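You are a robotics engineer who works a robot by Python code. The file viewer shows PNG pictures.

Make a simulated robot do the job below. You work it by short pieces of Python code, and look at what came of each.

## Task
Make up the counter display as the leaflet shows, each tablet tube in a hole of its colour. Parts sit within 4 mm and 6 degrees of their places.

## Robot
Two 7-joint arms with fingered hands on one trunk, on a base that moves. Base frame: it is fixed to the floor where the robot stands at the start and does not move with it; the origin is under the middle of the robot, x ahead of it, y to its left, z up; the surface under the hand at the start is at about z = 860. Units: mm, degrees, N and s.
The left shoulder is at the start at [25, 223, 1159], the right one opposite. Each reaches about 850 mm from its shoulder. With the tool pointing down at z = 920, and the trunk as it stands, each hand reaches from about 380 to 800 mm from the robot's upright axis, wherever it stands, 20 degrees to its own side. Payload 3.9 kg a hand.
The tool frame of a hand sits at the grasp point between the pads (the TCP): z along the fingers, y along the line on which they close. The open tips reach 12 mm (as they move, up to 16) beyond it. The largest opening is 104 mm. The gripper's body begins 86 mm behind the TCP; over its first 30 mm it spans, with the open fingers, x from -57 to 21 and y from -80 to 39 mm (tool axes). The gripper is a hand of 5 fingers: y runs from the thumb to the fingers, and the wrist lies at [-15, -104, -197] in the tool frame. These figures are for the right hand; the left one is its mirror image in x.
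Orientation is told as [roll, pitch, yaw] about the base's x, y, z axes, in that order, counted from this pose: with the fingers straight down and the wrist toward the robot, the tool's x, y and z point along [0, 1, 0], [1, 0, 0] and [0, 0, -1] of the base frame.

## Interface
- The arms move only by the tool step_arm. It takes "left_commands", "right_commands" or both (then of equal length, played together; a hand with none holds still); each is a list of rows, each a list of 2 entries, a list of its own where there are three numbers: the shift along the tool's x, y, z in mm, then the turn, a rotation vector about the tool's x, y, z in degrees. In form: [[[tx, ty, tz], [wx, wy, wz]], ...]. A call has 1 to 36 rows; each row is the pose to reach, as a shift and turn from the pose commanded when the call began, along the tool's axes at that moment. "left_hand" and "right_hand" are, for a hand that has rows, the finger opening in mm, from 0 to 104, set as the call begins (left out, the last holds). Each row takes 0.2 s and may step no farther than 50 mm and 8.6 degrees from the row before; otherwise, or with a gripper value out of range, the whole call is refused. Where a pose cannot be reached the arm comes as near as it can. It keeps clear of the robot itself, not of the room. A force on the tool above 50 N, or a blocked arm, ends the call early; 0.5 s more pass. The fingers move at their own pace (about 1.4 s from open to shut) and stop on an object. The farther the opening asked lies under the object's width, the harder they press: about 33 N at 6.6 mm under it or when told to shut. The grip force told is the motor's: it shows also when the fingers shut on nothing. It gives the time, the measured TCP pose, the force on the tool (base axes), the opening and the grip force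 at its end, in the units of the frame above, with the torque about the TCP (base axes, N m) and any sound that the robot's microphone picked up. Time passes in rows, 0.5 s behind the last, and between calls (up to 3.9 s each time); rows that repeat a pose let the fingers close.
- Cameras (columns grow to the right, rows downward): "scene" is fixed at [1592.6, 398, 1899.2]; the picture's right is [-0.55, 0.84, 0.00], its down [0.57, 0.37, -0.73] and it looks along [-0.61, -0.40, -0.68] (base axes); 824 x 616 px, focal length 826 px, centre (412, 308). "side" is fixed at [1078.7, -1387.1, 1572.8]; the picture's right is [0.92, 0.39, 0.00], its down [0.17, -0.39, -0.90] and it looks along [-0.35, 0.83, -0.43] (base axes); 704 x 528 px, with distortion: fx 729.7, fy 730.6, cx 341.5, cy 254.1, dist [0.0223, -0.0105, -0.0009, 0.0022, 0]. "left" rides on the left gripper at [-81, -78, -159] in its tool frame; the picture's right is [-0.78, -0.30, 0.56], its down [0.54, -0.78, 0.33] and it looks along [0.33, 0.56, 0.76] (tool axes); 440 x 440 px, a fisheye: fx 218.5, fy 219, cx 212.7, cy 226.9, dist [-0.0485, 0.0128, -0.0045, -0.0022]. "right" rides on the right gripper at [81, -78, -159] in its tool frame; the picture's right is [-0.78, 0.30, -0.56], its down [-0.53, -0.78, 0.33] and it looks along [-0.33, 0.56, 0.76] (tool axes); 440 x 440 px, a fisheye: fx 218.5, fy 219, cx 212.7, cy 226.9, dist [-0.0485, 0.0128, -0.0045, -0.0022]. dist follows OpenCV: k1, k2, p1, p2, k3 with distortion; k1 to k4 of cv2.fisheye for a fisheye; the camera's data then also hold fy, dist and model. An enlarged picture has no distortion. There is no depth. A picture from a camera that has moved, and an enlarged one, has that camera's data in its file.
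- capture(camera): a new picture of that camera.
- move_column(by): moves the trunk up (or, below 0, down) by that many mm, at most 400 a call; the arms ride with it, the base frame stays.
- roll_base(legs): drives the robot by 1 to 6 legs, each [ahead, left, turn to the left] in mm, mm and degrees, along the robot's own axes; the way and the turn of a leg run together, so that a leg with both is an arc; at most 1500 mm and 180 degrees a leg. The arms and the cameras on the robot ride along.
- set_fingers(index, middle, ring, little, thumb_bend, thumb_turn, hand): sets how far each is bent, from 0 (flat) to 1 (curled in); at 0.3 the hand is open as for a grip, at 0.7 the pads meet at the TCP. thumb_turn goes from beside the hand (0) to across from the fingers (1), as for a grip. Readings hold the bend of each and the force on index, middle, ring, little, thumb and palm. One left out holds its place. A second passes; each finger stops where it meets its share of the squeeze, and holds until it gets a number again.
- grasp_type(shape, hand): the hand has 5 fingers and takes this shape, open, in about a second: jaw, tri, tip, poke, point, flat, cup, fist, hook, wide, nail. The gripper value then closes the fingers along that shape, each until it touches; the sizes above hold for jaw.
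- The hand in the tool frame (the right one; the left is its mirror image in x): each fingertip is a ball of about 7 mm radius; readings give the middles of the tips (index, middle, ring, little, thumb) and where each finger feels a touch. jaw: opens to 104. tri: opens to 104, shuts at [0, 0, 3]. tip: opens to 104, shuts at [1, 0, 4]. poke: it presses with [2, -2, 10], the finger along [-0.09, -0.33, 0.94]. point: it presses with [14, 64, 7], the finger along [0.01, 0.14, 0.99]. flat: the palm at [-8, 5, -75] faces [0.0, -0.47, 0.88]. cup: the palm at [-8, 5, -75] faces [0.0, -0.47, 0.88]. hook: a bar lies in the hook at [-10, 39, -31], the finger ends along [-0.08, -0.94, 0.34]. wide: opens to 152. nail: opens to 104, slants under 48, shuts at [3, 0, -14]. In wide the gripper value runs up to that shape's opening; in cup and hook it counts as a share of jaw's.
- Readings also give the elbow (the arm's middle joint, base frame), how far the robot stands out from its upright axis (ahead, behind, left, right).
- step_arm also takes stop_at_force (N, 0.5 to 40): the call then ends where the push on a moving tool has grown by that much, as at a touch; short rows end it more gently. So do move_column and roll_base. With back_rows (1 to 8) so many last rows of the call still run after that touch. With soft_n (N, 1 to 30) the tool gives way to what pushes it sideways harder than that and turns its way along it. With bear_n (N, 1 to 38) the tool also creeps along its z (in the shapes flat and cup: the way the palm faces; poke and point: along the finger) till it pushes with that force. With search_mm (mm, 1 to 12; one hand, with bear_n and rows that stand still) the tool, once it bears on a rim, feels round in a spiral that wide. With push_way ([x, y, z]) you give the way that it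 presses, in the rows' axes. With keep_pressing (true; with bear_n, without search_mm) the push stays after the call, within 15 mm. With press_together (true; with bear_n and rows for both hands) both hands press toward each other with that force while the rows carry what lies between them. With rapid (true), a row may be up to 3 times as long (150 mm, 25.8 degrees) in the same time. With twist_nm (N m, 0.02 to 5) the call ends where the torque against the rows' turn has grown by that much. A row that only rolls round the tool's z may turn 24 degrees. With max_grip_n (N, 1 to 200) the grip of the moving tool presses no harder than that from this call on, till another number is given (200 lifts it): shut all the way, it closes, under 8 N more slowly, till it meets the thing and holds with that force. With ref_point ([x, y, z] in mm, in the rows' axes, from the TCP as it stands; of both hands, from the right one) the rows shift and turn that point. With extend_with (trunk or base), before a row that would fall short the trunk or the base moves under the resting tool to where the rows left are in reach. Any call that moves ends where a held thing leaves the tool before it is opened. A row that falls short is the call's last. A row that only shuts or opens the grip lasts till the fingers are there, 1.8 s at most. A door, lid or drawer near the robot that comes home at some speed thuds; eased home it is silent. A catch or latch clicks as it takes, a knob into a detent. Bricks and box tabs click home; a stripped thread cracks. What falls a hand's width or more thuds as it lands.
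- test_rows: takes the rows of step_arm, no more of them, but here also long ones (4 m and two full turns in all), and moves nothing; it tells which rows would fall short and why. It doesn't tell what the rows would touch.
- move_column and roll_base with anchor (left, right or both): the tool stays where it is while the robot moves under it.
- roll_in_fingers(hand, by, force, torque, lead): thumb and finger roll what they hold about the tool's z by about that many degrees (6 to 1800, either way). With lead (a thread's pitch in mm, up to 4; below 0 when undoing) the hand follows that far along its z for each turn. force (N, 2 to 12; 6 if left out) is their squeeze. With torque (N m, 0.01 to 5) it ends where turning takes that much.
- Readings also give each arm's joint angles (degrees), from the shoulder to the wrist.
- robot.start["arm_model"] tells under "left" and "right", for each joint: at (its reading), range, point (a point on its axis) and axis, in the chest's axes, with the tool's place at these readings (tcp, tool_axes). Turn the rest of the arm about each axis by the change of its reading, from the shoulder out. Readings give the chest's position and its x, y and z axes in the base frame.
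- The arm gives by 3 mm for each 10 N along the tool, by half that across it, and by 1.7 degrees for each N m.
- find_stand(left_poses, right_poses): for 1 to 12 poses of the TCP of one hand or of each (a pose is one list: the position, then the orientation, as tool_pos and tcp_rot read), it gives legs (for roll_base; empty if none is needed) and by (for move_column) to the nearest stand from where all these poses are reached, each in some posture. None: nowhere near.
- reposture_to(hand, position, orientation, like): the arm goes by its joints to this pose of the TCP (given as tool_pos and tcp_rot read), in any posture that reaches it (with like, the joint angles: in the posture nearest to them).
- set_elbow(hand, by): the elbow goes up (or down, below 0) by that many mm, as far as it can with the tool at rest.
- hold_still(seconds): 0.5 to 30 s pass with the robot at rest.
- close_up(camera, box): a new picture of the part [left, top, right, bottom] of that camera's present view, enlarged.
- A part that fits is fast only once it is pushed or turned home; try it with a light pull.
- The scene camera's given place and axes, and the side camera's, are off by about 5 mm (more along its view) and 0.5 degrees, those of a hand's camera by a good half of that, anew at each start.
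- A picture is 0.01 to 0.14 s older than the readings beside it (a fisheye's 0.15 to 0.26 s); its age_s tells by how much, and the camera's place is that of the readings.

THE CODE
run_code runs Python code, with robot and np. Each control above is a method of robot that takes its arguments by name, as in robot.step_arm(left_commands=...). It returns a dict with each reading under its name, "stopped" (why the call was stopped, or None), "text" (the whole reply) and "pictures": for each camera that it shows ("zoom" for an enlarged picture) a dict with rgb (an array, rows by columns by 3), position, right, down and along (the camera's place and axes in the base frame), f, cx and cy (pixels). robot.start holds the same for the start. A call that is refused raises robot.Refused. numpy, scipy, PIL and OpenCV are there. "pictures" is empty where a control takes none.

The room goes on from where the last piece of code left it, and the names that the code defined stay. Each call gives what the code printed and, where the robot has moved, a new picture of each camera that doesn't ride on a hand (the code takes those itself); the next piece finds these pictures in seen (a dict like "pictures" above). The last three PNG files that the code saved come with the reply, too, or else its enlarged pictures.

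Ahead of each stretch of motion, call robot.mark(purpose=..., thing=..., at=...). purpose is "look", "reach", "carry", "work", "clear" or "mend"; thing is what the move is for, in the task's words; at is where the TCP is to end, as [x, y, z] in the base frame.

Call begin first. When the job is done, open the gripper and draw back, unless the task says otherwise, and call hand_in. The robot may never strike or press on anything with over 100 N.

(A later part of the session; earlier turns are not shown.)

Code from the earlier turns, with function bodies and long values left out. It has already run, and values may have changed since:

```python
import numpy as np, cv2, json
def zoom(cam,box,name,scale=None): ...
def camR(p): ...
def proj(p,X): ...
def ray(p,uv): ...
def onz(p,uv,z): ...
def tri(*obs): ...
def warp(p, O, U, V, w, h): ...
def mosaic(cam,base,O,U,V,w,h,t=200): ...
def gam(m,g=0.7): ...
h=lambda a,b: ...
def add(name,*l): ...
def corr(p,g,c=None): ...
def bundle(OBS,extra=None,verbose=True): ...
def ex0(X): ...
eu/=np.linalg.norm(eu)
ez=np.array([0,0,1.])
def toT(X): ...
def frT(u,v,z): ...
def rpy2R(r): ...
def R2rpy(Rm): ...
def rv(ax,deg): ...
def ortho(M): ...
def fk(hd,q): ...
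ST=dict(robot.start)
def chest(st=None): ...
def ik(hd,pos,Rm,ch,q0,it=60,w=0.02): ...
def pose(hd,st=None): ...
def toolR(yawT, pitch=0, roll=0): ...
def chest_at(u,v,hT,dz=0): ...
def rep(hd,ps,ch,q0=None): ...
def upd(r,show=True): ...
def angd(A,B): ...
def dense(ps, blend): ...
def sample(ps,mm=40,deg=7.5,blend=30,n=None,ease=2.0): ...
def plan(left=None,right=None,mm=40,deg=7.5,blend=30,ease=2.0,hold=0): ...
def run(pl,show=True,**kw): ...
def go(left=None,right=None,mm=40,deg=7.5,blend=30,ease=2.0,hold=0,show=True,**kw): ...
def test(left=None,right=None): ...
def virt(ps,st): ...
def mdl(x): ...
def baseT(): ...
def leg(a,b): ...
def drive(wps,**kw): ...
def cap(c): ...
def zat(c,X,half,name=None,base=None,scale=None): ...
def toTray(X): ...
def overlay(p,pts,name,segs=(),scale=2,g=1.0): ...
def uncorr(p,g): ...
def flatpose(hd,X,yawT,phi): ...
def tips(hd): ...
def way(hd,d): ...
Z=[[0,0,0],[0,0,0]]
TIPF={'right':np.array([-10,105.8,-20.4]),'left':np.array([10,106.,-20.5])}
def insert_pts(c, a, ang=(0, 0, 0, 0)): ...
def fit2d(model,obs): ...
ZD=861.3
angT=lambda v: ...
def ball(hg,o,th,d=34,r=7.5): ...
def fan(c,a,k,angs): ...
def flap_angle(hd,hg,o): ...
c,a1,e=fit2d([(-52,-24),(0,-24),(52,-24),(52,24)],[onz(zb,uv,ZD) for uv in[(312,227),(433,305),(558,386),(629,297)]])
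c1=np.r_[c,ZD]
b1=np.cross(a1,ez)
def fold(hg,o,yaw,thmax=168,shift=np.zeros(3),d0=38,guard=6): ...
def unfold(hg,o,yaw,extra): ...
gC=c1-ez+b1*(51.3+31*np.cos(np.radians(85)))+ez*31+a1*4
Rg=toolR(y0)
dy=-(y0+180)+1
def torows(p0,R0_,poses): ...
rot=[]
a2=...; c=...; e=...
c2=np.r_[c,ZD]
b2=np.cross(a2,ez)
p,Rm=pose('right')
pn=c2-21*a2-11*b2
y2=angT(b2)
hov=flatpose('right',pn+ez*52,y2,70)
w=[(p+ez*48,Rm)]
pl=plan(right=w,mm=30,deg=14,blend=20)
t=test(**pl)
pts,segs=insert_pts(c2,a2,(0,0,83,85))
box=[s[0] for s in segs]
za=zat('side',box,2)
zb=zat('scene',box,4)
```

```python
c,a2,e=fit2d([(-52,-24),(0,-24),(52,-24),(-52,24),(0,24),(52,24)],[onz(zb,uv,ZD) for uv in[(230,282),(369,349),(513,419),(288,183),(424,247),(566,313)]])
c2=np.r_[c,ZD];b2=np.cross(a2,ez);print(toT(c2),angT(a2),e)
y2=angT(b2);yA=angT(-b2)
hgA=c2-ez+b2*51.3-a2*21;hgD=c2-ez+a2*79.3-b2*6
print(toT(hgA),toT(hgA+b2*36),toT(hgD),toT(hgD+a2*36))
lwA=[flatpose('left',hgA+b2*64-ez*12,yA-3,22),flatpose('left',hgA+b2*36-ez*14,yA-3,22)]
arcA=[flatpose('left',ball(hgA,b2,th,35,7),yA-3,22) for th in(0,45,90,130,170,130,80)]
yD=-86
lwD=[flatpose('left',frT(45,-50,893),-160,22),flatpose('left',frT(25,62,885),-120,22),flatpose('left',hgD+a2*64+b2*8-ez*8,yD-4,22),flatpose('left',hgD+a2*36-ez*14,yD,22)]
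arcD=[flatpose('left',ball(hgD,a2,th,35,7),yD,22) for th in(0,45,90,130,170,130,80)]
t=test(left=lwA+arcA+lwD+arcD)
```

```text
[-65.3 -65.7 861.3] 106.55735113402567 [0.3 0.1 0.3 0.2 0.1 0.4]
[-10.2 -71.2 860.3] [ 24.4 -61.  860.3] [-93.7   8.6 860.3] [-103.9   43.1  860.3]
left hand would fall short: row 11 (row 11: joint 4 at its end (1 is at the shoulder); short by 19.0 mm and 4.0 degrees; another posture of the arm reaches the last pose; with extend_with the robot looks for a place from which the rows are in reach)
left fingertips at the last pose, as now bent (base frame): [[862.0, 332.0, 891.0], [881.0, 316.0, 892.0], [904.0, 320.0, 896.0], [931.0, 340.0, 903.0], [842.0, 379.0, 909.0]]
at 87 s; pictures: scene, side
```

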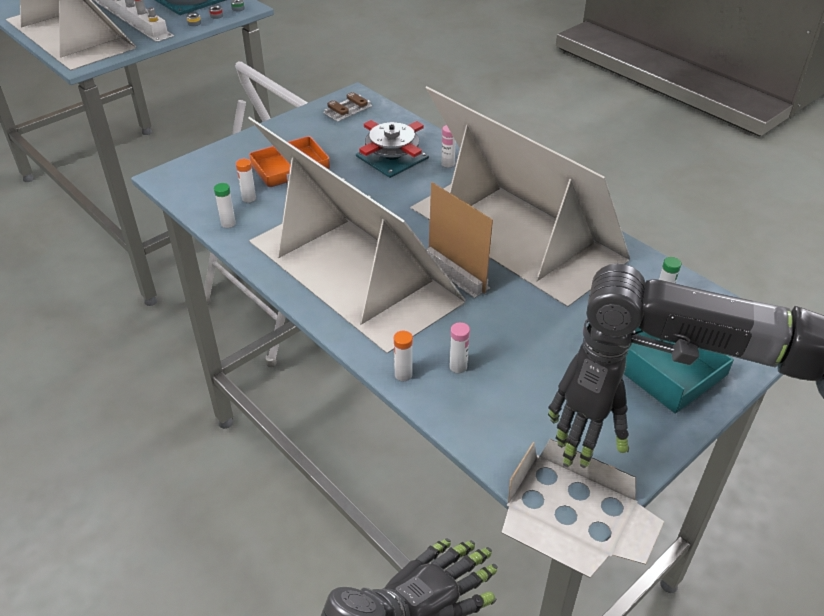

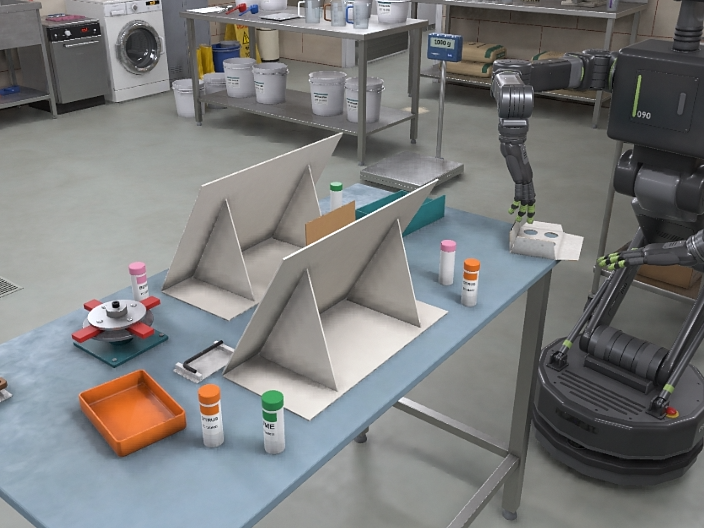

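```python
pn=c2-21*a2-12*b2;pn[2]=ZD+6+5
robot.mark(purpose='reach',thing='deck and leg of the insert',at=flatpose('right',pn,y2,70)[0].tolist())
r=go(left=lwA,right=[flatpose('right',pn+ez*30+a2*2,y2,70),flatpose('right',pn,y2,70)],mm=16,blend=8,show=False)
robot.mark(purpose='work',thing='deck of the insert: hold it down',at=(pose('right')[0]-6*ez).tolist())
r=upd(robot.step_arm(right_commands=[Z]*5,bear_n=10,push_way=way('right',-ez),keep_pressing=True))
print([np.array([(t-c2)@a2,(t-c2)@b2,t[2]-ZD]) for t in tips('right')],ST['right_finger forces'],toT(tips('left')[1]))
pts,segs=insert_pts(c2,a2,(0,0,83,85));box=[s[0] for s in segs]
za=zat('side',box,2);zb=zat('scene',box,4)
overlay(za,pts,'a',segs,1);overlay(zb,pts,'b',segs,1)
```

```text
t=90.1 stopped=None
 l T[117.9 -27.6 802.3] rot[ -0.2 -12.9 179.2] F[-0.3 -0.5 -0.1] w=0.1 g=0.1 q=[96, 46, -131, 96, -14, 14, 90]
 r T[-168.9 -106.2  911.1] rot[-0.5 33.8  1.7] F[-3.3  0.1  9.1] w=0.0 g=0.0 q=[89, 13, -88, 53, 89, -88, -76] 
 
[array([  1.9, -16.6,  16.3]), array([-19.3, -11.9,   7.4]), array([-41. , -16.3,  15.3]), array([-64.6, -28. ,  38.3]), array([ 32.1, -37.8,  57.2])] [0.0, 8.5, 0.0, 0.1, 0.1, 0.1] [ 24.1 -60.  845. ]
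at 90 s; pictures: scene, side, a.png, b.png
```

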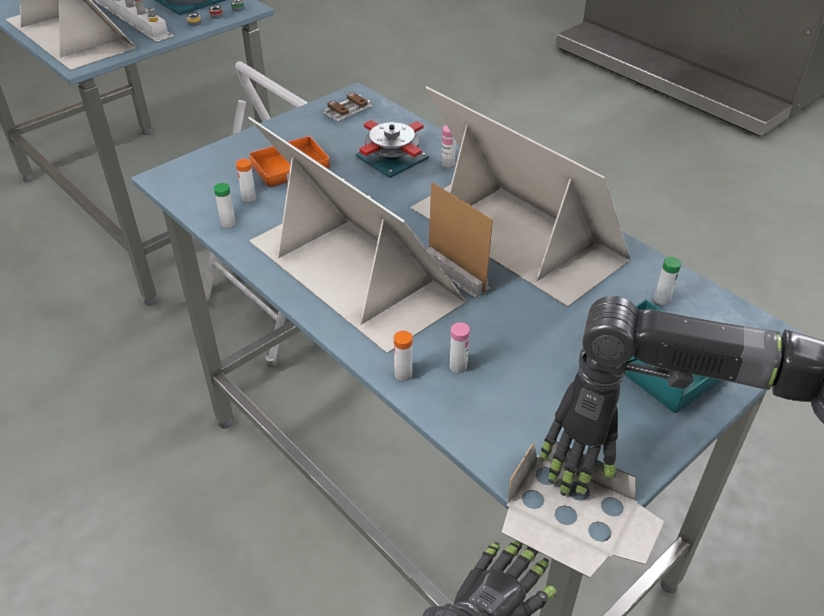

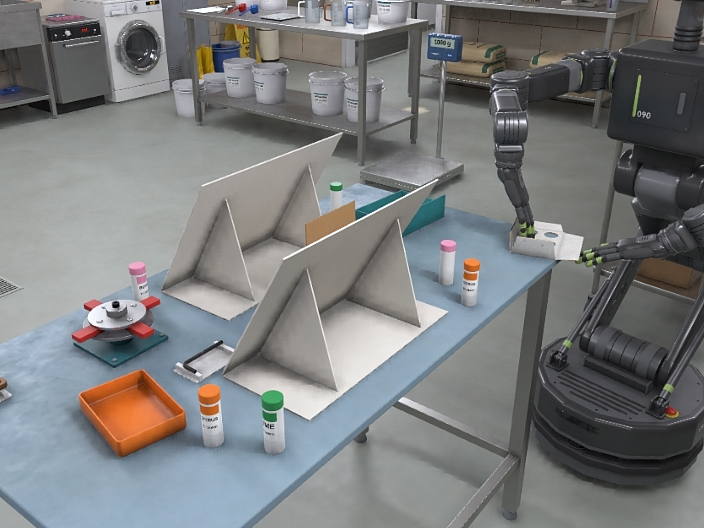

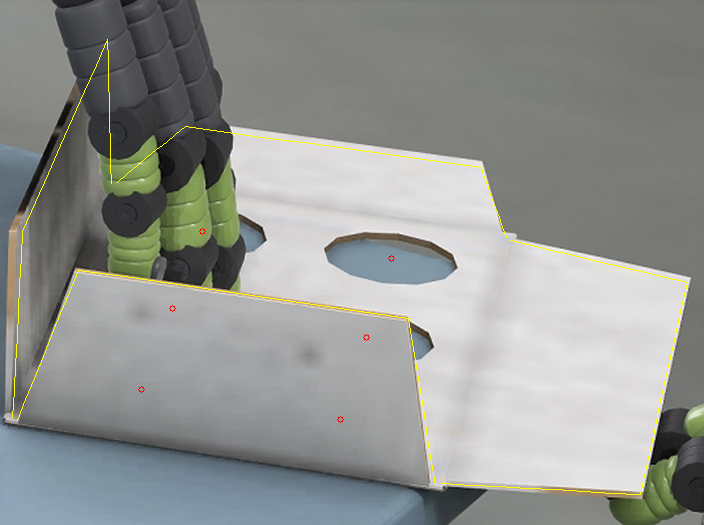

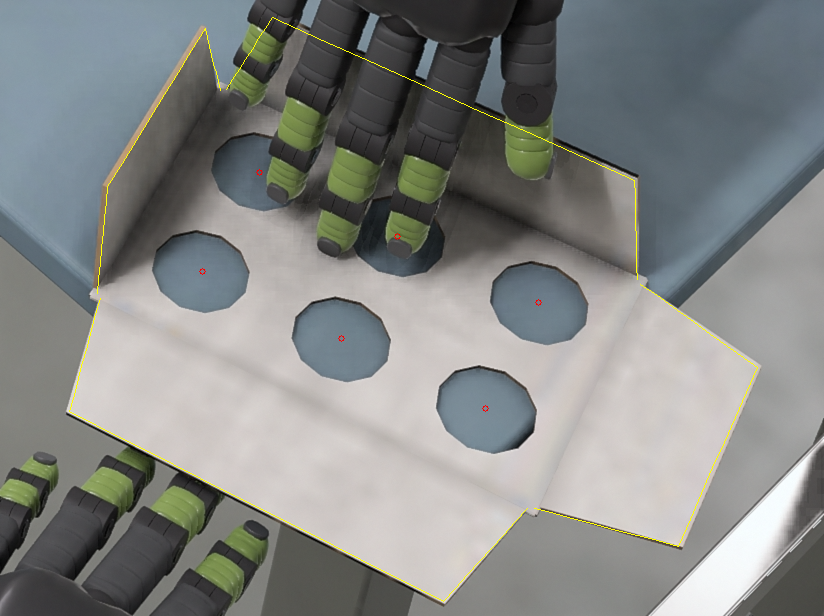

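```python
r=fold(hgA,b2,yA-3,171,a2*8,d0=36)
pts,segs=insert_pts(c2,a2,(0,168,83,85));box=[s[0] for s in segs]
zb=zat('scene',box,4);zc=zat('right',box,2)
overlay(zb,pts,'b',segs,1);overlay(zc,pts,'c',segs,2)
lwD=[flatpose('left',frT(42,-45,893),-158,22),flatpose('left',frT(10,45,890),-122,24),flatpose('left',frT(-70,72,872),-100,24),flatpose('left',hgD+a2*60+b2*3-ez*10,yD-2,22),flatpose('left',hgD+a2*36-ez*14,yD,22)]
t=test(left=[flatpose('left',ball(hgA+a2*8,b2,th,35,7),yA-3,22) for th in(130,80)]+lwD+arcD)
```

```text
t=95.9 stopped=None
 l T[ 49.4 -39.9 831.3] rot[  0.  -13.9 178.9] F[ 0.5 -0.7  3.7] w=0.1 g=0.0 q=[100, 36, -131, 95, -10, 10, 96]
 r T[-168.3 -106.4  909.5] rot[-0.5 33.4  1.8] F[-2.4 -0.2  9.5] w=0.0 g=0.0 q=[89, 13, -88, 52, 90, -87, -76] 
 
(np.float64(164.8322176419963), np.float64(35.934568900484436)) [0.6, 3.4, 0.0, 0.0, 0.1, 0.0] [11.6, 105.7, -19.8] [1.89, -0.02, 3.29] [0.0, 9.8, 0.0, 0.1, 0.0, 0.0]
every row is in reach
left fingertips at the last pose, as now bent (base frame): [[862.0, 332.0, 887.0], [881.0, 316.0, 889.0], [903.0, 320.0, 892.0], [930.0, 340.0, 900.0], [840.0, 379.0, 904.0]]
at 96 s; pictures: scene, side, b.png, c.png
```

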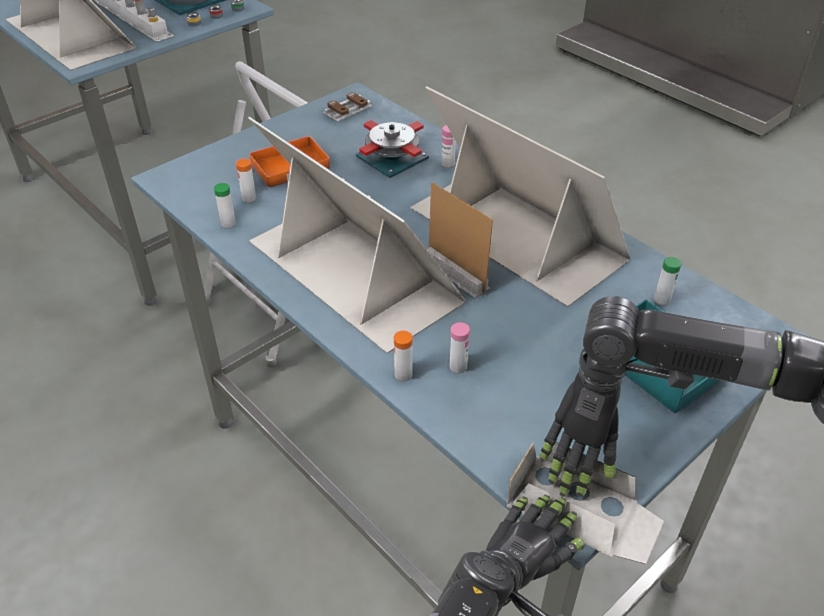

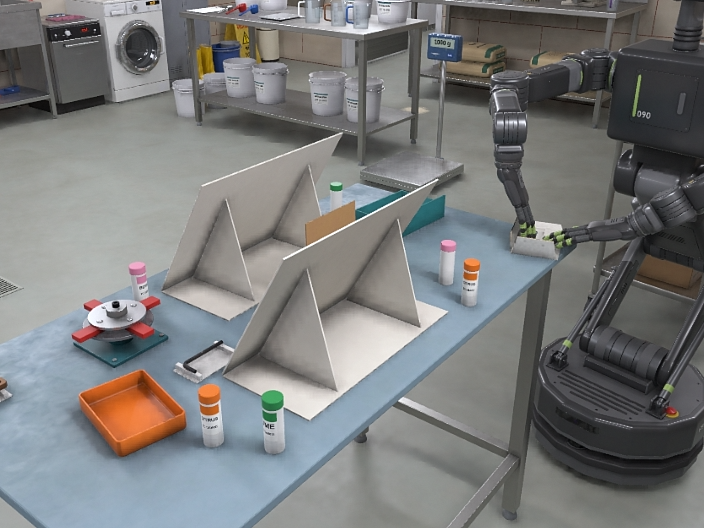

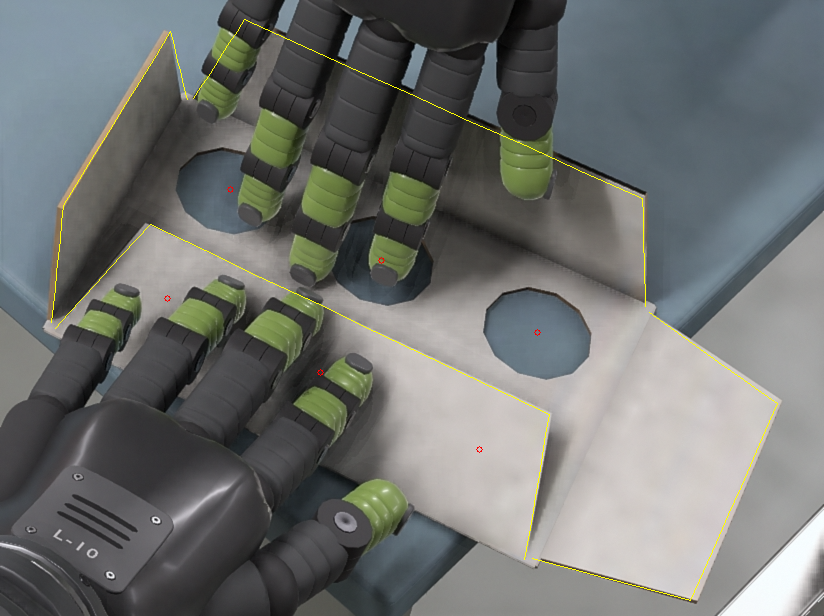

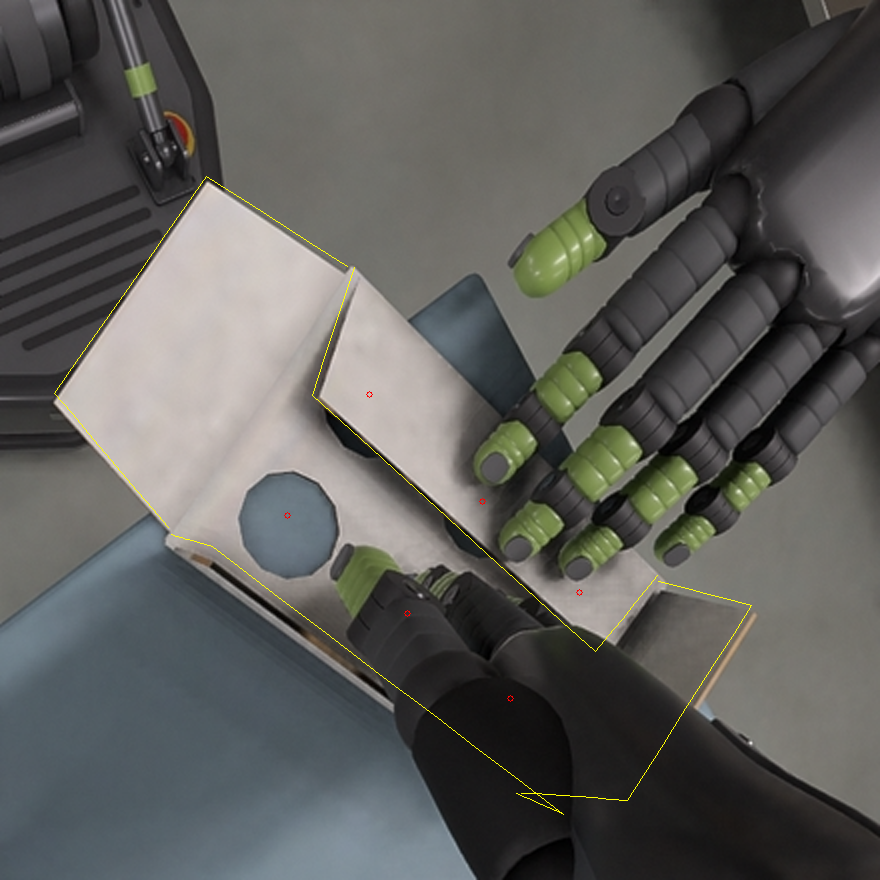

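```python
hgD=c2-ez+a2*79.3-b2*13
lwD=[flatpose('left',frT(42,-45,893),-158,22),flatpose('left',frT(12,48,890),-122,24),flatpose('left',frT(-66,86,878),-100,24),flatpose('left',hgD+a2*62+b2*4-ez*11,yD-2,22),flatpose('left',hgD+a2*36-ez*14,yD,22)]
w=[flatpose('left',ball(hgA+a2*8,b2,th,35,7),yA-3,22) for th in(150,125,100,75)]+lwD
pl=plan(left=w,mm=26,deg=7,blend=9);print(len(pl['left']))
t=test(left=pl['left'][:36])
if 'every row is in reach' in t:
    robot.mark(purpose='reach',thing='leg of the insert',at=lwD[-1][0].tolist())
    r=run(pl);print(toT(tips('left')[1]),toT(hgD+a2*36-ez*14),ST['right_finger forces'])
pts,segs=insert_pts(c2,a2,(0,85,83,85));box=[s[0] for s in segs]
zb=zat('scene',box,4);zc=zat('right',box,2)
overlay(zb,pts,'b',segs,1);overlay(zc,pts,'c',segs,2)
```

```text
20
every row is in reach
left fingertips at the last pose, as now bent (base frame): [[854.0, 355.0, 839.0], [874.0, 338.0, 842.0], [896.0, 343.0, 844.0], [923.0, 363.0, 852.0], [833.0, 402.0, 856.0]]
t=101.1 stopped=None
 l T[-126.6  138.8  797.2] rot[   0.8  -13.  -100.6] F[0.1 0.2 0.2] w=0.1 g=0.1 q=[63, -11, -104, 97, 18, -114, 117]
 r T[-168.8 -106.   909.6] rot[-0.7 33.1  1.5] F[ 0.5 -0.2  9.2] w=0.0 g=0.1 q=[89, 13, -88, 53, 90, -88, -76] 
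 
[-109.6   44.   833. ] [-110.6   41.1  846.3] [0.1, 9.8, 0.1, 0.0, 0.0, 0.0]
at 101 s; pictures: scene, side, b.png, c.png
```

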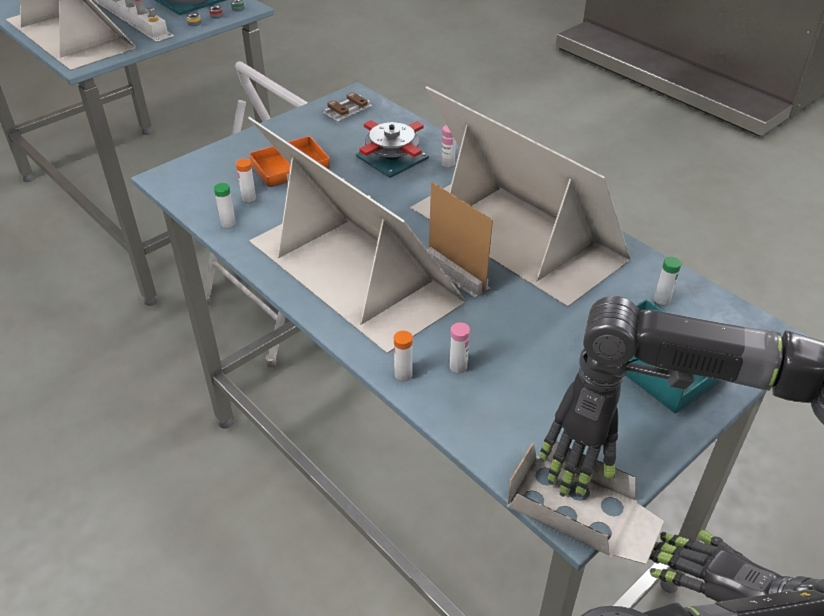

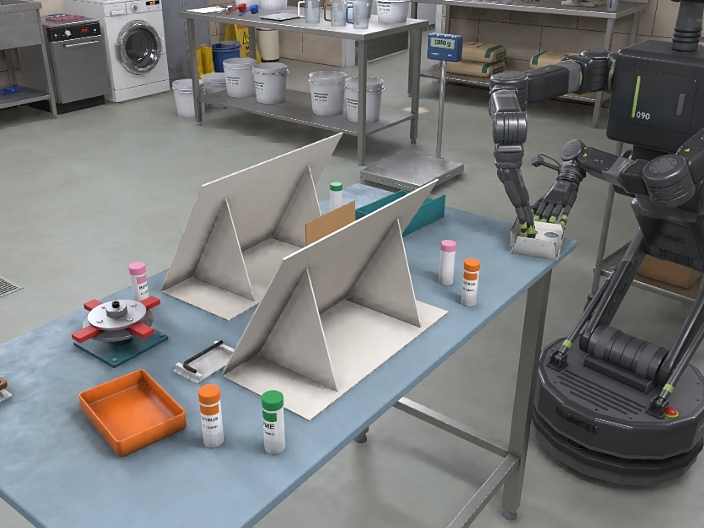

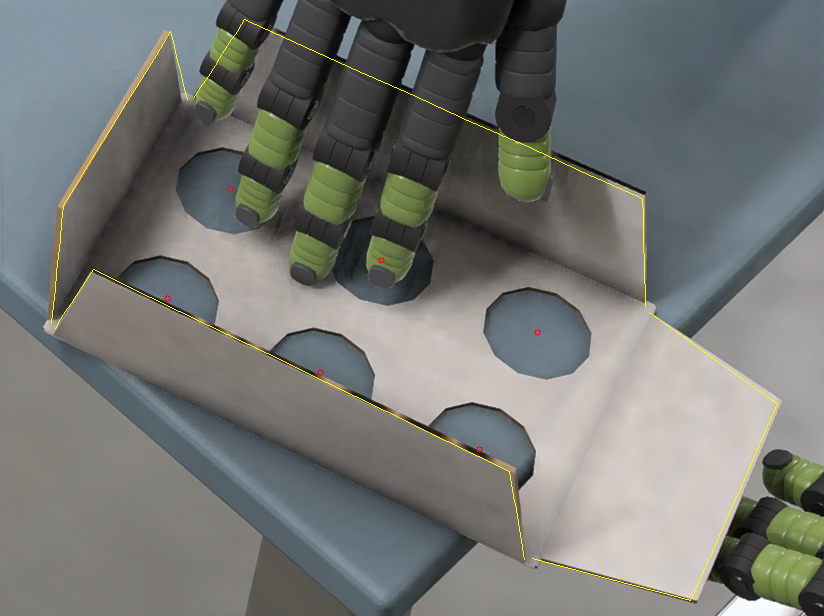

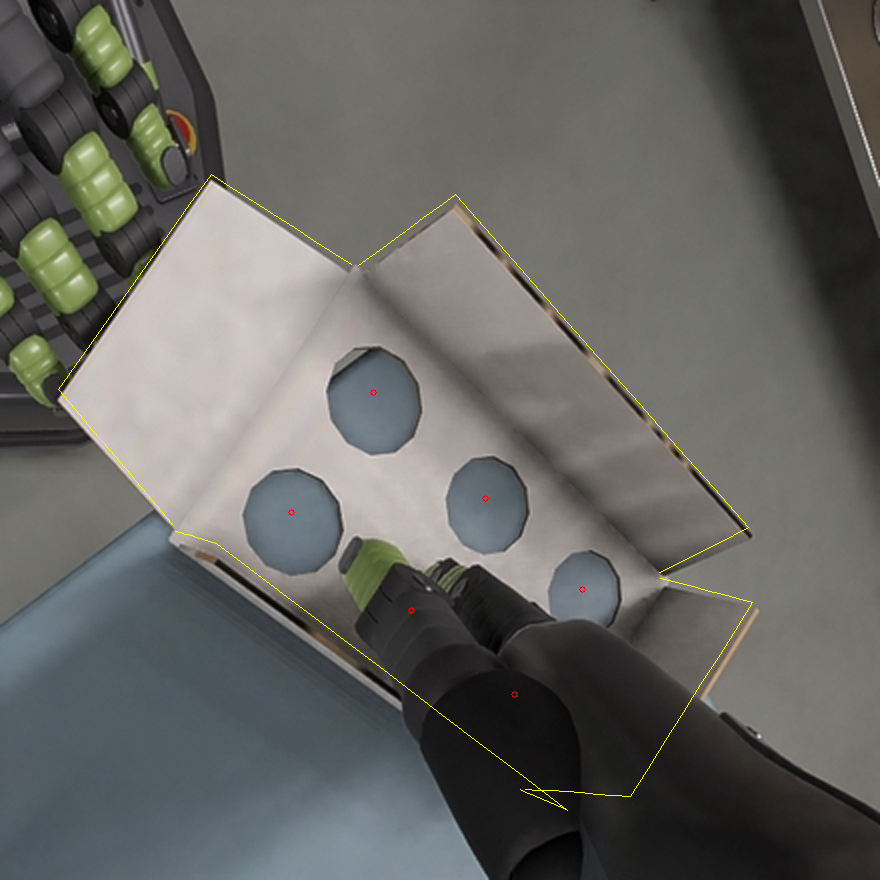

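```python
print(ST['left_fingertips'])
r=fold(hgD,a2,yD,168,d0=37)
pts,segs=insert_pts(c2,a2,(165,85,83,85));box=[s[0] for s in segs]
zb=zat('scene',box,4);zc=zat('right',box,2)
overlay(zb,pts,'b',segs,1);overlay(zc,pts,'c',segs,2)
```

```text
[[-10.7, 92.2, -21.2], [10.5, 101.3, -13.2], [32.5, 98.3, -25.2], [54.8, 76.5, -37.2], [-40.4, 56.5, -46.6]]
t=107.1 stopped=None
 l T[-107.7   72.3  832.3] rot[   0.2  -13.4 -100.7] F[0.5 0.6 3.1] w=0.1 g=0.1 q=[64, -3, -95, 99, 14, -111, 106]
 r T[-169.4 -105.9  909.5] rot[-0.7 33.1  1.5] F[ 0.3  0.6 10.3] w=0.0 g=0.0 q=[89, 14, -88, 53, 90, -88, -76] 
 
(np.float64(163.97463574012477), np.float64(37.76411836919179)) [0.6, 1.6, 0.0, 0.0, 0.0, 0.1] [10.7, 106.7, -20.4] [-0.55, 0.98, 1.92] [0.0, 10.2, 0.0, 0.0, 0.0, 0.0]
at 107 s; pictures: scene, side, b.png, c.png
```

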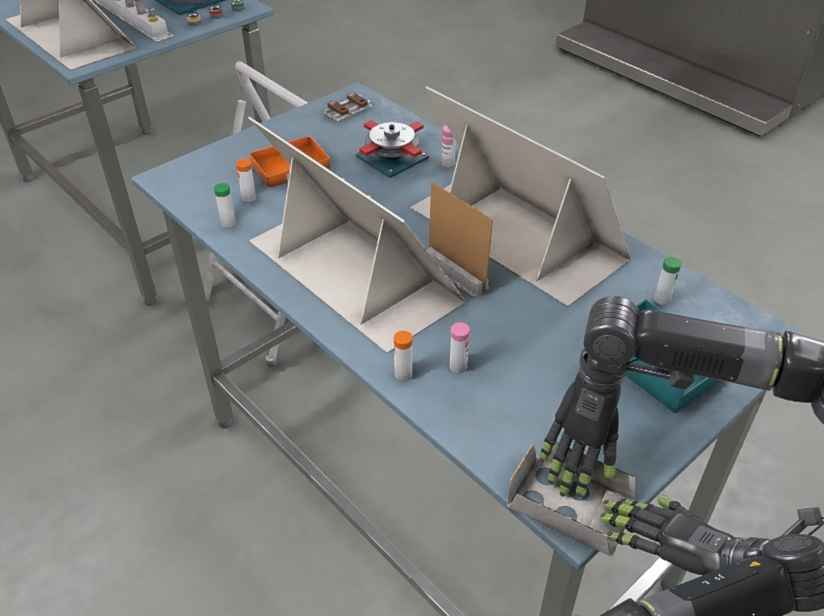

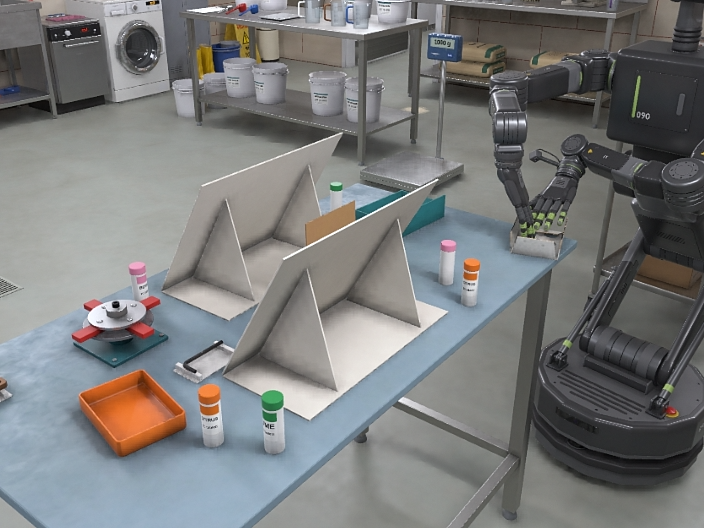

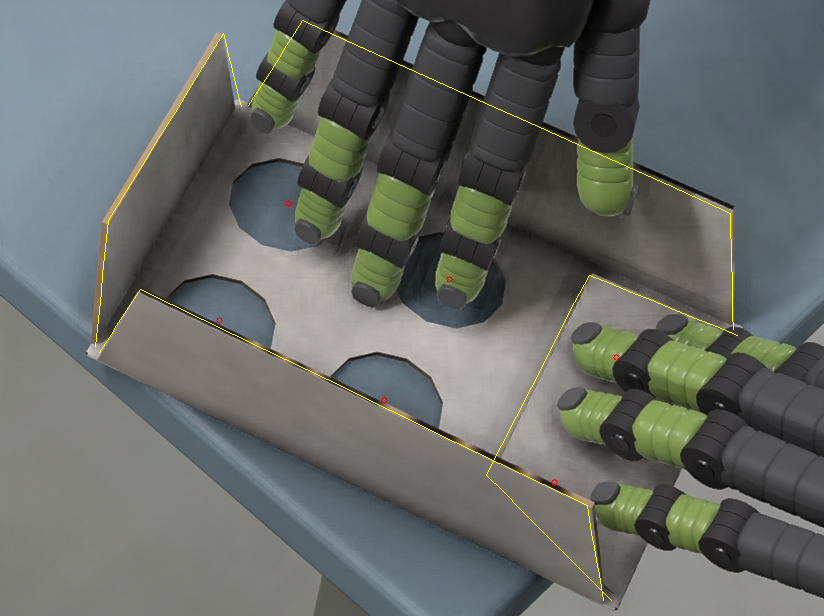

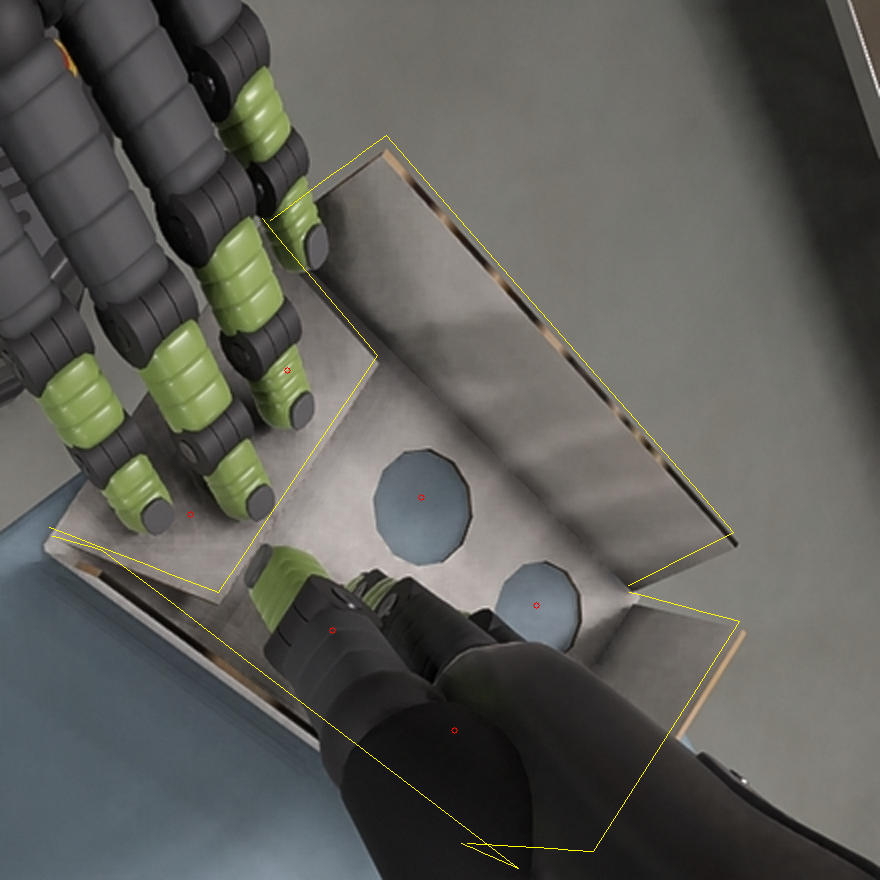

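```python
yL=angT(-b2)
gL=c2-ez-b2*(51.3+32*np.cos(np.radians(85)))+ez*32+a2*0
RL=toolR(yL)
relD=[flatpose('left',ball(hgD,a2,th,35,7),yD,22) for th in(150,125,100,78)]
l1=relD+[flatpose('left',frT(-80,42,925),-92,24),flatpose('left',frT(-55,20,975),-112,30)]
l2=[(gL+ez*55+b2*25+a2*15,toolR(yL+12)),(gL+ez*42,RL),(gL,RL)]
piv=c2+b2*52-ez*2
cH=frT(-35,-35,1025)
def rollM(t,ang=90): return rv(ez,-5*t)@rv(a2,ang*t)
print('check: print normal after roll',(rollM(1)@-ez)@eu)
def rollpath(p,Rm,n=13):
    M1=rollM(1);off=cH-(piv+M1@(c2-piv));out=[]
    for t in np.linspace(0,1,n)[1:]:
        M=rollM(t);out.append((piv+M@(p-piv)+off*t**1.5,M@Rm))
    return out
l3=rollpath(gL,RL)
t=test(left=l1+l2+l3)
M1=rollM(1);aH=M1@a2;nH=M1@-ez;bH=np.cross(aH,nH)
def holeR(sgn):
    y=-(aH*52+sgn*bH*24);y/=np.linalg.norm(y);z=-nH;return np.stack([np.cross(y,z),y,z],1)
for sg in(1,-1):
    RH=holeR(sg);print(sg,'y up',RH[2,1])
    t=test(right=[flatpose('right',tips('right')[1]+ez*70,y2,68),(frT(-220,-70,1020),toolR(-30,0,-30)),(cH+nH*130,RH),(cH,RH)])
```

```text
check: print normal after roll -0.9797246531971951
left hand would fall short: row 14, 15, 16, 17, 18, 19, 20, 21 (row 14: the arm would meet the other arm; short by 12.0 mm and 4.0 degrees; another posture of the arm reaches the last pose; with extend_with the robot looks for a place from which the rows are in reach)
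left fingertips at the last pose, as now bent (base frame): [[977.0, 252.0, 1169.0], [977.0, 230.0, 1184.0], [981.0, 209.0, 1175.0], [991.0, 185.0, 1153.0], [1006.0, 280.0, 1134.0]]
1 y up -0.419058177461747
every row is in reach
right fingertips at the last pose, as now bent (base frame): [[901.0, 154.0, 987.0], [906.0, 156.0, 962.0], [902.0, 172.0, 947.0], [891.0, 203.0, 936.0], [882.0, 180.0, 1031.0]]
-1 y up 0.419058177461747
every row is in reach
right fingertips at the last pose, as now bent (base frame): [[904.0, 164.0, 1068.0], [909.0, 146.0, 1051.0], [903.0, 145.0, 1028.0], [891.0, 157.0, 998.0], [885.0, 214.0, 1078.0]]
at 107 s; pictures: scene, side
```

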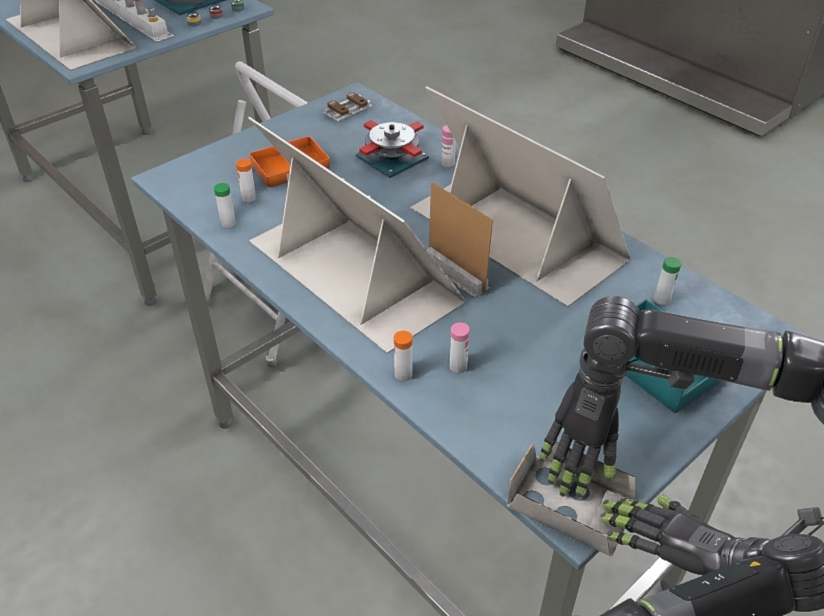

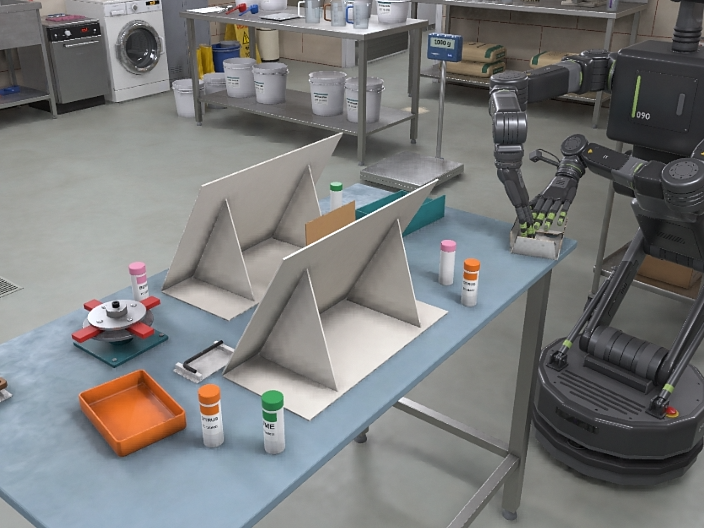

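```python
RW=np.stack([np.cross(-aH,-nH),-aH,-nH],1);pW=cH+nH*235+ez*5
r1=[flatpose('right',tips('right')[1]+ez*72,y2,68),(frT(-235,-85,1020),toolR(-30,-5,0)),(frT(-262,-85,1030),rv(aH,-45)@toolR(-75,0,0))]
print([angd(r1[i][1],x) for i,x in((0,r1[1][1]),(1,r1[2][1]),(2,RW))],angd(r1[0][1],RW))
r1=[flatpose('right',tips('right')[1]+ez*72,y2,68),(pW,RW)]
Lp=l1+l2+l3;Rp=[pose('right')]*4+r1;Rp+=[Rp[-1]]*(len(Lp)-len(Rp))
t=test(left=Lp,right=Rp)
for p_,R_ in sample([pose('right')]+r1,blend=15,n=10): print(toT(p_),toT(p_+R_@TIPF['right']),toT(p_+R_@[-55,76,-37]),toT(p_+R_@[40,56,-47]))
```

```text
[np.float64(53.92401197019075), np.float64(64.56209451885401), np.float64(45.124674015792046)] 143.88452685687545
right hand would fall short: row 6, 7, 8, 9, 10, 11, 12, 13, 14, 15, 16, 17, 18, 19, 20, 21 (row 6: the arm is stretched; short by 89.0 mm and 116.0 degrees; another posture of the arm reaches the last pose; with extend_with the robot looks for a place from which the rows are in reach)
left fingertips at the last pose, as now bent (base frame): [[977.0, 252.0, 1169.0], [977.0, 230.0, 1184.0], [981.0, 209.0, 1175.0], [991.0, 185.0, 1153.0], [1006.0, 280.0, 1134.0]]
right fingertips at the last pose, as now bent (base frame): [[668.0, 162.0, 1041.0], [673.0, 153.0, 1018.0], [667.0, 161.0, 997.0], [656.0, 185.0, 974.0], [649.0, 204.0, 1071.0]]
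[-169.8 -107.1  958.3] [-71.2 -88.4 917.7] [ -73.7 -136.   948. ] [-111.6  -48.1  967. ]
[-180.4 -104.8  985.5] [ -74.8 -100.4  962.2] [ -90.3 -150.1  984.1] [-115.2  -59.6 1011.1]
[-192.5 -101.5  991.9] [ -85.7 -117.7  986.3] [-114.4 -165.2  996.5] [-125.8  -76.2 1034.8]
[-204.6  -98.3  998.2] [-103.9 -137.  1006.5] [-142.9 -177.8 1003.6] [-143.6  -94.7 1054.8]
[-216.8  -95.1 1004.6] [-129.  -156.1 1021.4] [-173.9 -186.3 1005.4] [-168.  -113.2 1069.7]
[-228.9  -91.8 1010.9] [-159.6 -172.7 1030.1] [-205.7 -189.6 1002.2] [-197.8 -129.3 1078.6]
[-241.   -88.6 1017.3] [-193.8 -184.8 1032.4] [-236.2 -186.8  995.2] [-231.2 -141.1 1081.2]
[-253.1  -85.3 1023.6] [-229.4 -190.8 1028.7] [-263.6 -178.1  985.6] [-266.  -147.1 1078.1]
[-262.2  -82.9 1028.4] [-255.6 -190.7 1022.6] [-281.1 -168.   977.6] [-291.8 -147.2 1072.4]
[-265.2  -82.1 1030. ] [-264.  -189.8 1020. ] [-286.3 -164.   975. ] [-300.1 -146.4 1070. ]
at 107 s; pictures: scene, side
```

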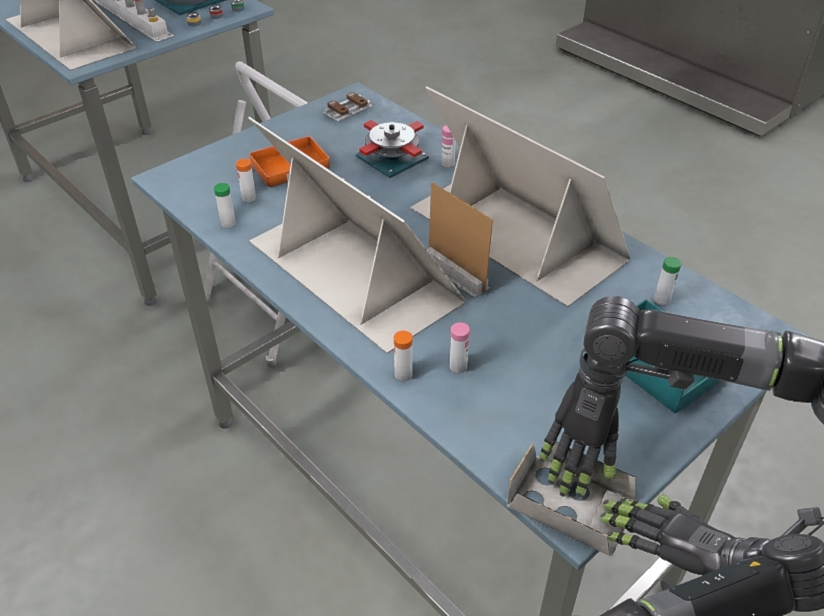

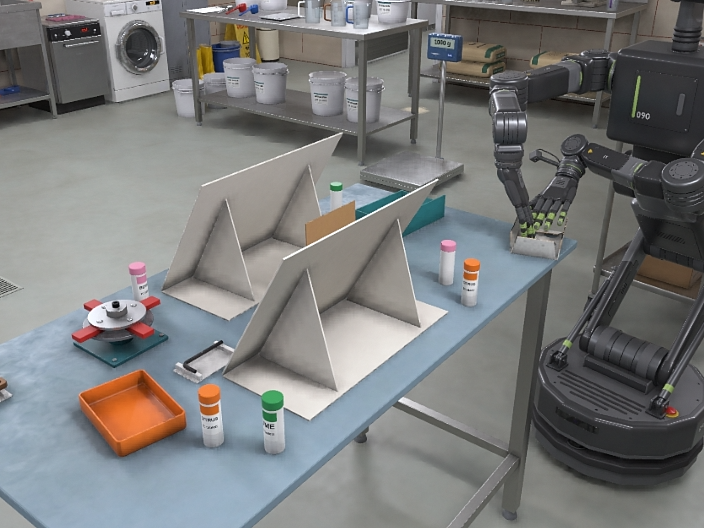

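```python
def trace(hd,ps,q=None,every=1):
    q=ST[hd+'_joint angles'] if q is None else q;ch=chest()
    for i,(p_,R_) in enumerate(ps):
        q,e,a,pts=ik(hd,p_,R_,ch,q,it=15,w=0.0)
        if i%every==0 or i==len(ps)-1: print(i,q.round(0),'%.0f %.0f'%(e,a),'tcp',toT(p_),'elbow',toT(pts[3]),'wrist',toT(pts[5]))
r1=[flatpose('right',tips('right')[1]+ez*72,y2,68),(frT(-225,-85,1015),toolR(-45,-10,-25)),(pW,RW)]
rs=sample([pose('right')]+r1,mm=35,deg=8,blend=25);trace('right',rs,every=2)
t=test(right=rs)
```

```text
0 [ 91.  13. -87.  52.  90. -89. -77.] 0 0 tcp [-169.5 -106.3  926.8] elbow [-280.1  158.7 1147.2] wrist [-146.5 -113.3 1149.1]
2 [ 95.  16. -85.  56.  92. -91. -70.] 0 0 tcp [-175.8 -105.2  983.7] elbow [-296.5  164.9 1174.1] wrist [-159.9 -103.7 1206.8]
4 [ 95.  25. -83.  69.  89. -84. -54.] 0 0 tcp [-190.1  -99.3  992.8] elbow [-342.1  187.1 1172.8] wrist [-187.6  -70.3 1214.6]
6 [ 95.  33. -82.  80.  84. -77. -37.] 0 0 tcp [-204.4  -93.4 1001.9] elbow [-378.2  211.7 1171.1] wrist [-208.5  -35.1 1217.8]
8 [ 94.  39. -82.  90.  76. -71. -18.] 0 0 tcp [-218.7  -87.6 1011. ] elbow [-405.9  236.  1169.3] wrist [-222.1   -0.3 1216.9]
10 [ 93.  43. -79.  88.  81. -69. -12.] 0 0 tcp [-228.5  -84.7 1016.3] elbow [-419.2  249.6 1162.6] wrist [-257.7   -0.1 1221.3]
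12 [ 90.  43. -74.  80.  93. -69. -15.] 0 0 tcp [-233.8  -84.4 1018.3] elbow [-422.1  253.  1152. ] wrist [-306.9  -19.1 1219.3]
14 [ 87.  43. -70.  71. 105. -71. -16.] 0 0 tcp [-239.   -84.  1020.2] elbow [-422.3  254.1 1138.7] wrist [-354.8  -33.9 1204.9]
16 [ 83.  43. -66.  62. 116. -73. -17.] 0 0 tcp [-244.3  -83.6 1022.2] elbow [-420.3  253.8 1123.2] wrist [-398.3  -43.3 1179.2]
18 [ 79.  42. -62.  55. 125. -75. -16.] 0 0 tcp [-249.5  -83.2 1024.1] elbow [-416.9  253.6 1105.8] wrist [-434.5  -46.6 1144.4]
20 [ 74.  41. -58.  49. 135. -77. -13.] 0 0 tcp [-254.7  -82.8 1026.1] elbow [-413.4  255.5 1086.1] wrist [-461.   -43.4 1103.2]
22 [ 69.  41. -54.  46. 143. -77.  -8.] 0 0 tcp [-260.   -82.5 1028. ] elbow [-411.3  262.  1063.7] wrist [-476.2  -34.1 1058.9]
24 [ 63.  41. -51.  47. 151. -75.  -4.] 0 0 tcp [-264.6  -82.1 1029.8] elbow [-411.1  273.1 1042. ] wrist [-479.6  -21.3 1020.3]
25 [ 62.  41. -50.  47. 152. -74.  -3.] 0 0 tcp [-265.2  -82.1 1030. ] elbow [-411.2  275.2 1038.8] wrist [-479.3  -19.2 1014.9]
every row is in reach
right fingertips at the last pose, as now bent (base frame): [[668.0, 162.0, 1041.0], [673.0, 153.0, 1018.0], [667.0, 161.0, 997.0], [656.0, 185.0, 974.0], [649.0, 204.0, 1071.0]]
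at 107 s; pictures: scene, side
```

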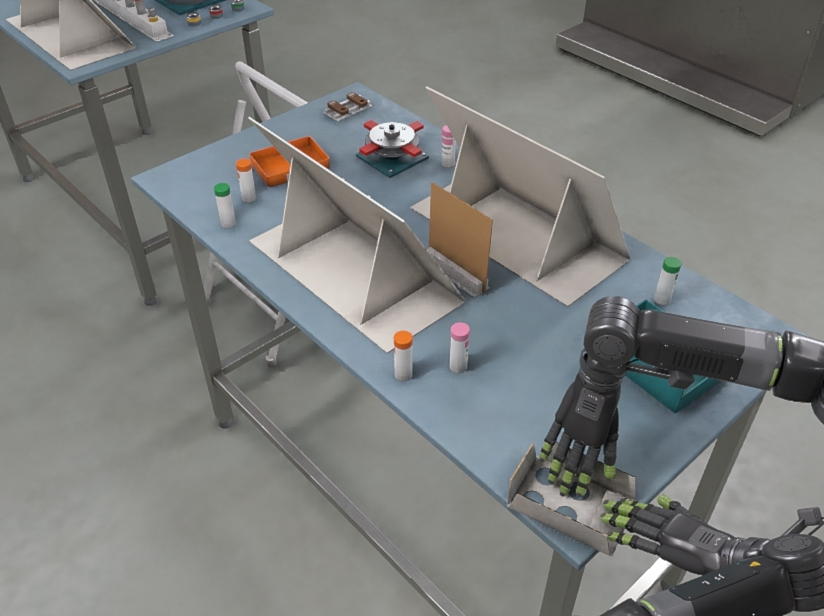

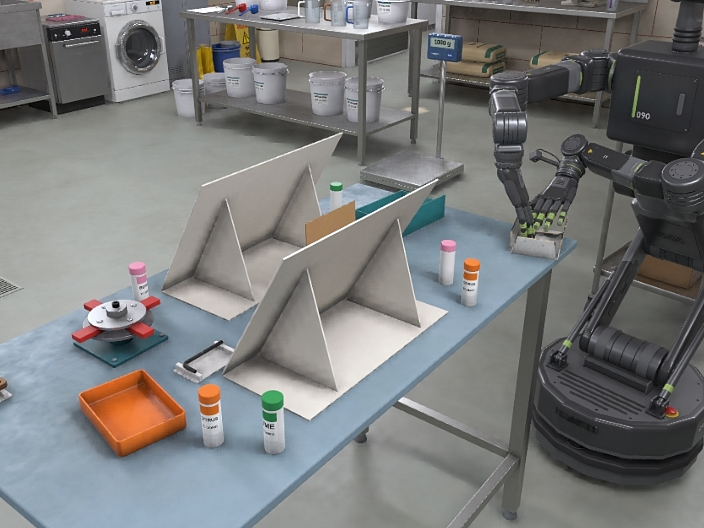

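```python
robot.mark(purpose='clear',thing='leg of the insert',at=l1[4][0].tolist())
r=go(left=l1[:5],mm=22,blend=8,show=False)
rs=sample([pose('right')]+r1,mm=35,deg=8,blend=25)
ls=sample([pose('left'),flatpose('left',frT(-62,25,965),-108,30),(gL+ez*48,RL)],mm=35,deg=8,blend=40,n=len(rs)-7)
pl={'right':rs,'left':[pose('left')]*7+ls}
def hpts(hd,p_,R_): return np.vstack([np.array(ST[hd+'_fingertips']),[[0,30,-70],[0,-30,-110],[81 if hd=='right' else -81,-78,-159]]])@R_.T+p_
print('min gap',min(np.linalg.norm(hpts('left',*a)[:,None]-hpts('right',*b)[None],axis=2).min() for a,b in zip(pl['left'],pl['right'])))
t=test(**pl)
if 'every row is in reach' in t:
    robot.mark(purpose='reach',thing='long leg of the insert, to turn it over',at=gL.tolist())
    r=run(pl)
    upd(robot.grasp_type(shape='tri',hand='left'),False);upd(robot.grasp_type(shape='tip',hand='right'),False)
    print(ST['left_fingertips'],ST['right_fingertips'])
pts,segs=insert_pts(c2,a2,(85,85,83,85));box=[s[0] for s in segs]
za=zat('side',box,3);zc=zat('left',box,2);zd=zat('right',box,2)
overlay(za,pts,'a',segs,1);overlay(zc,pts,'c',segs,2);overlay(zd,pts,'d',segs,2)
```

```text
min gap 82.53575312911124
every row is in reach
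left fingertips at the last pose, as now bent (base frame): [[743.0, 231.0, 960.0], [730.0, 209.0, 959.0], [739.0, 188.0, 964.0], [762.0, 166.0, 976.0], [779.0, 261.0, 986.0]]
right fingertips at the last pose, as now bent (base frame): [[667.0, 163.0, 1041.0], [669.0, 154.0, 1018.0], [667.0, 162.0, 997.0], [655.0, 185.0, 975.0], [648.0, 204.0, 1071.0]]
t=115.4 stopped=None
 l T[-118.2  -80.8  938.2] rot[   0.     0.1 -178.2] F[-0.1  0.   0.1] w=0.1 g=0.1 q=[90, 11, -90, 69, 93, -52, -9]
 r T[-260.3  -81.5 1029.4] rot[ 88.5   0.1 -92.9] F[-0.6  0.1 -0.1] w=0.0 g=0.1 q=[59, 40, -41, 51, 142, -74, 1] 
 
[[-7.7, 56.1, 4.4], [9.7, 59.3, 4.2], [25.0, -6.7, -55.0], [36.4, -8.5, -61.6], [0.2, -59.7, 1.6]] [[0.2, 59.1, 2.0], [-9.3, -4.5, -44.4], [-24.3, -8.4, -48.9], [-37.2, -7.6, -54.7], [6.5, -53.3, 3.7]]
at 117 s; pictures: scene, side, a.png, c.png, d.png
```

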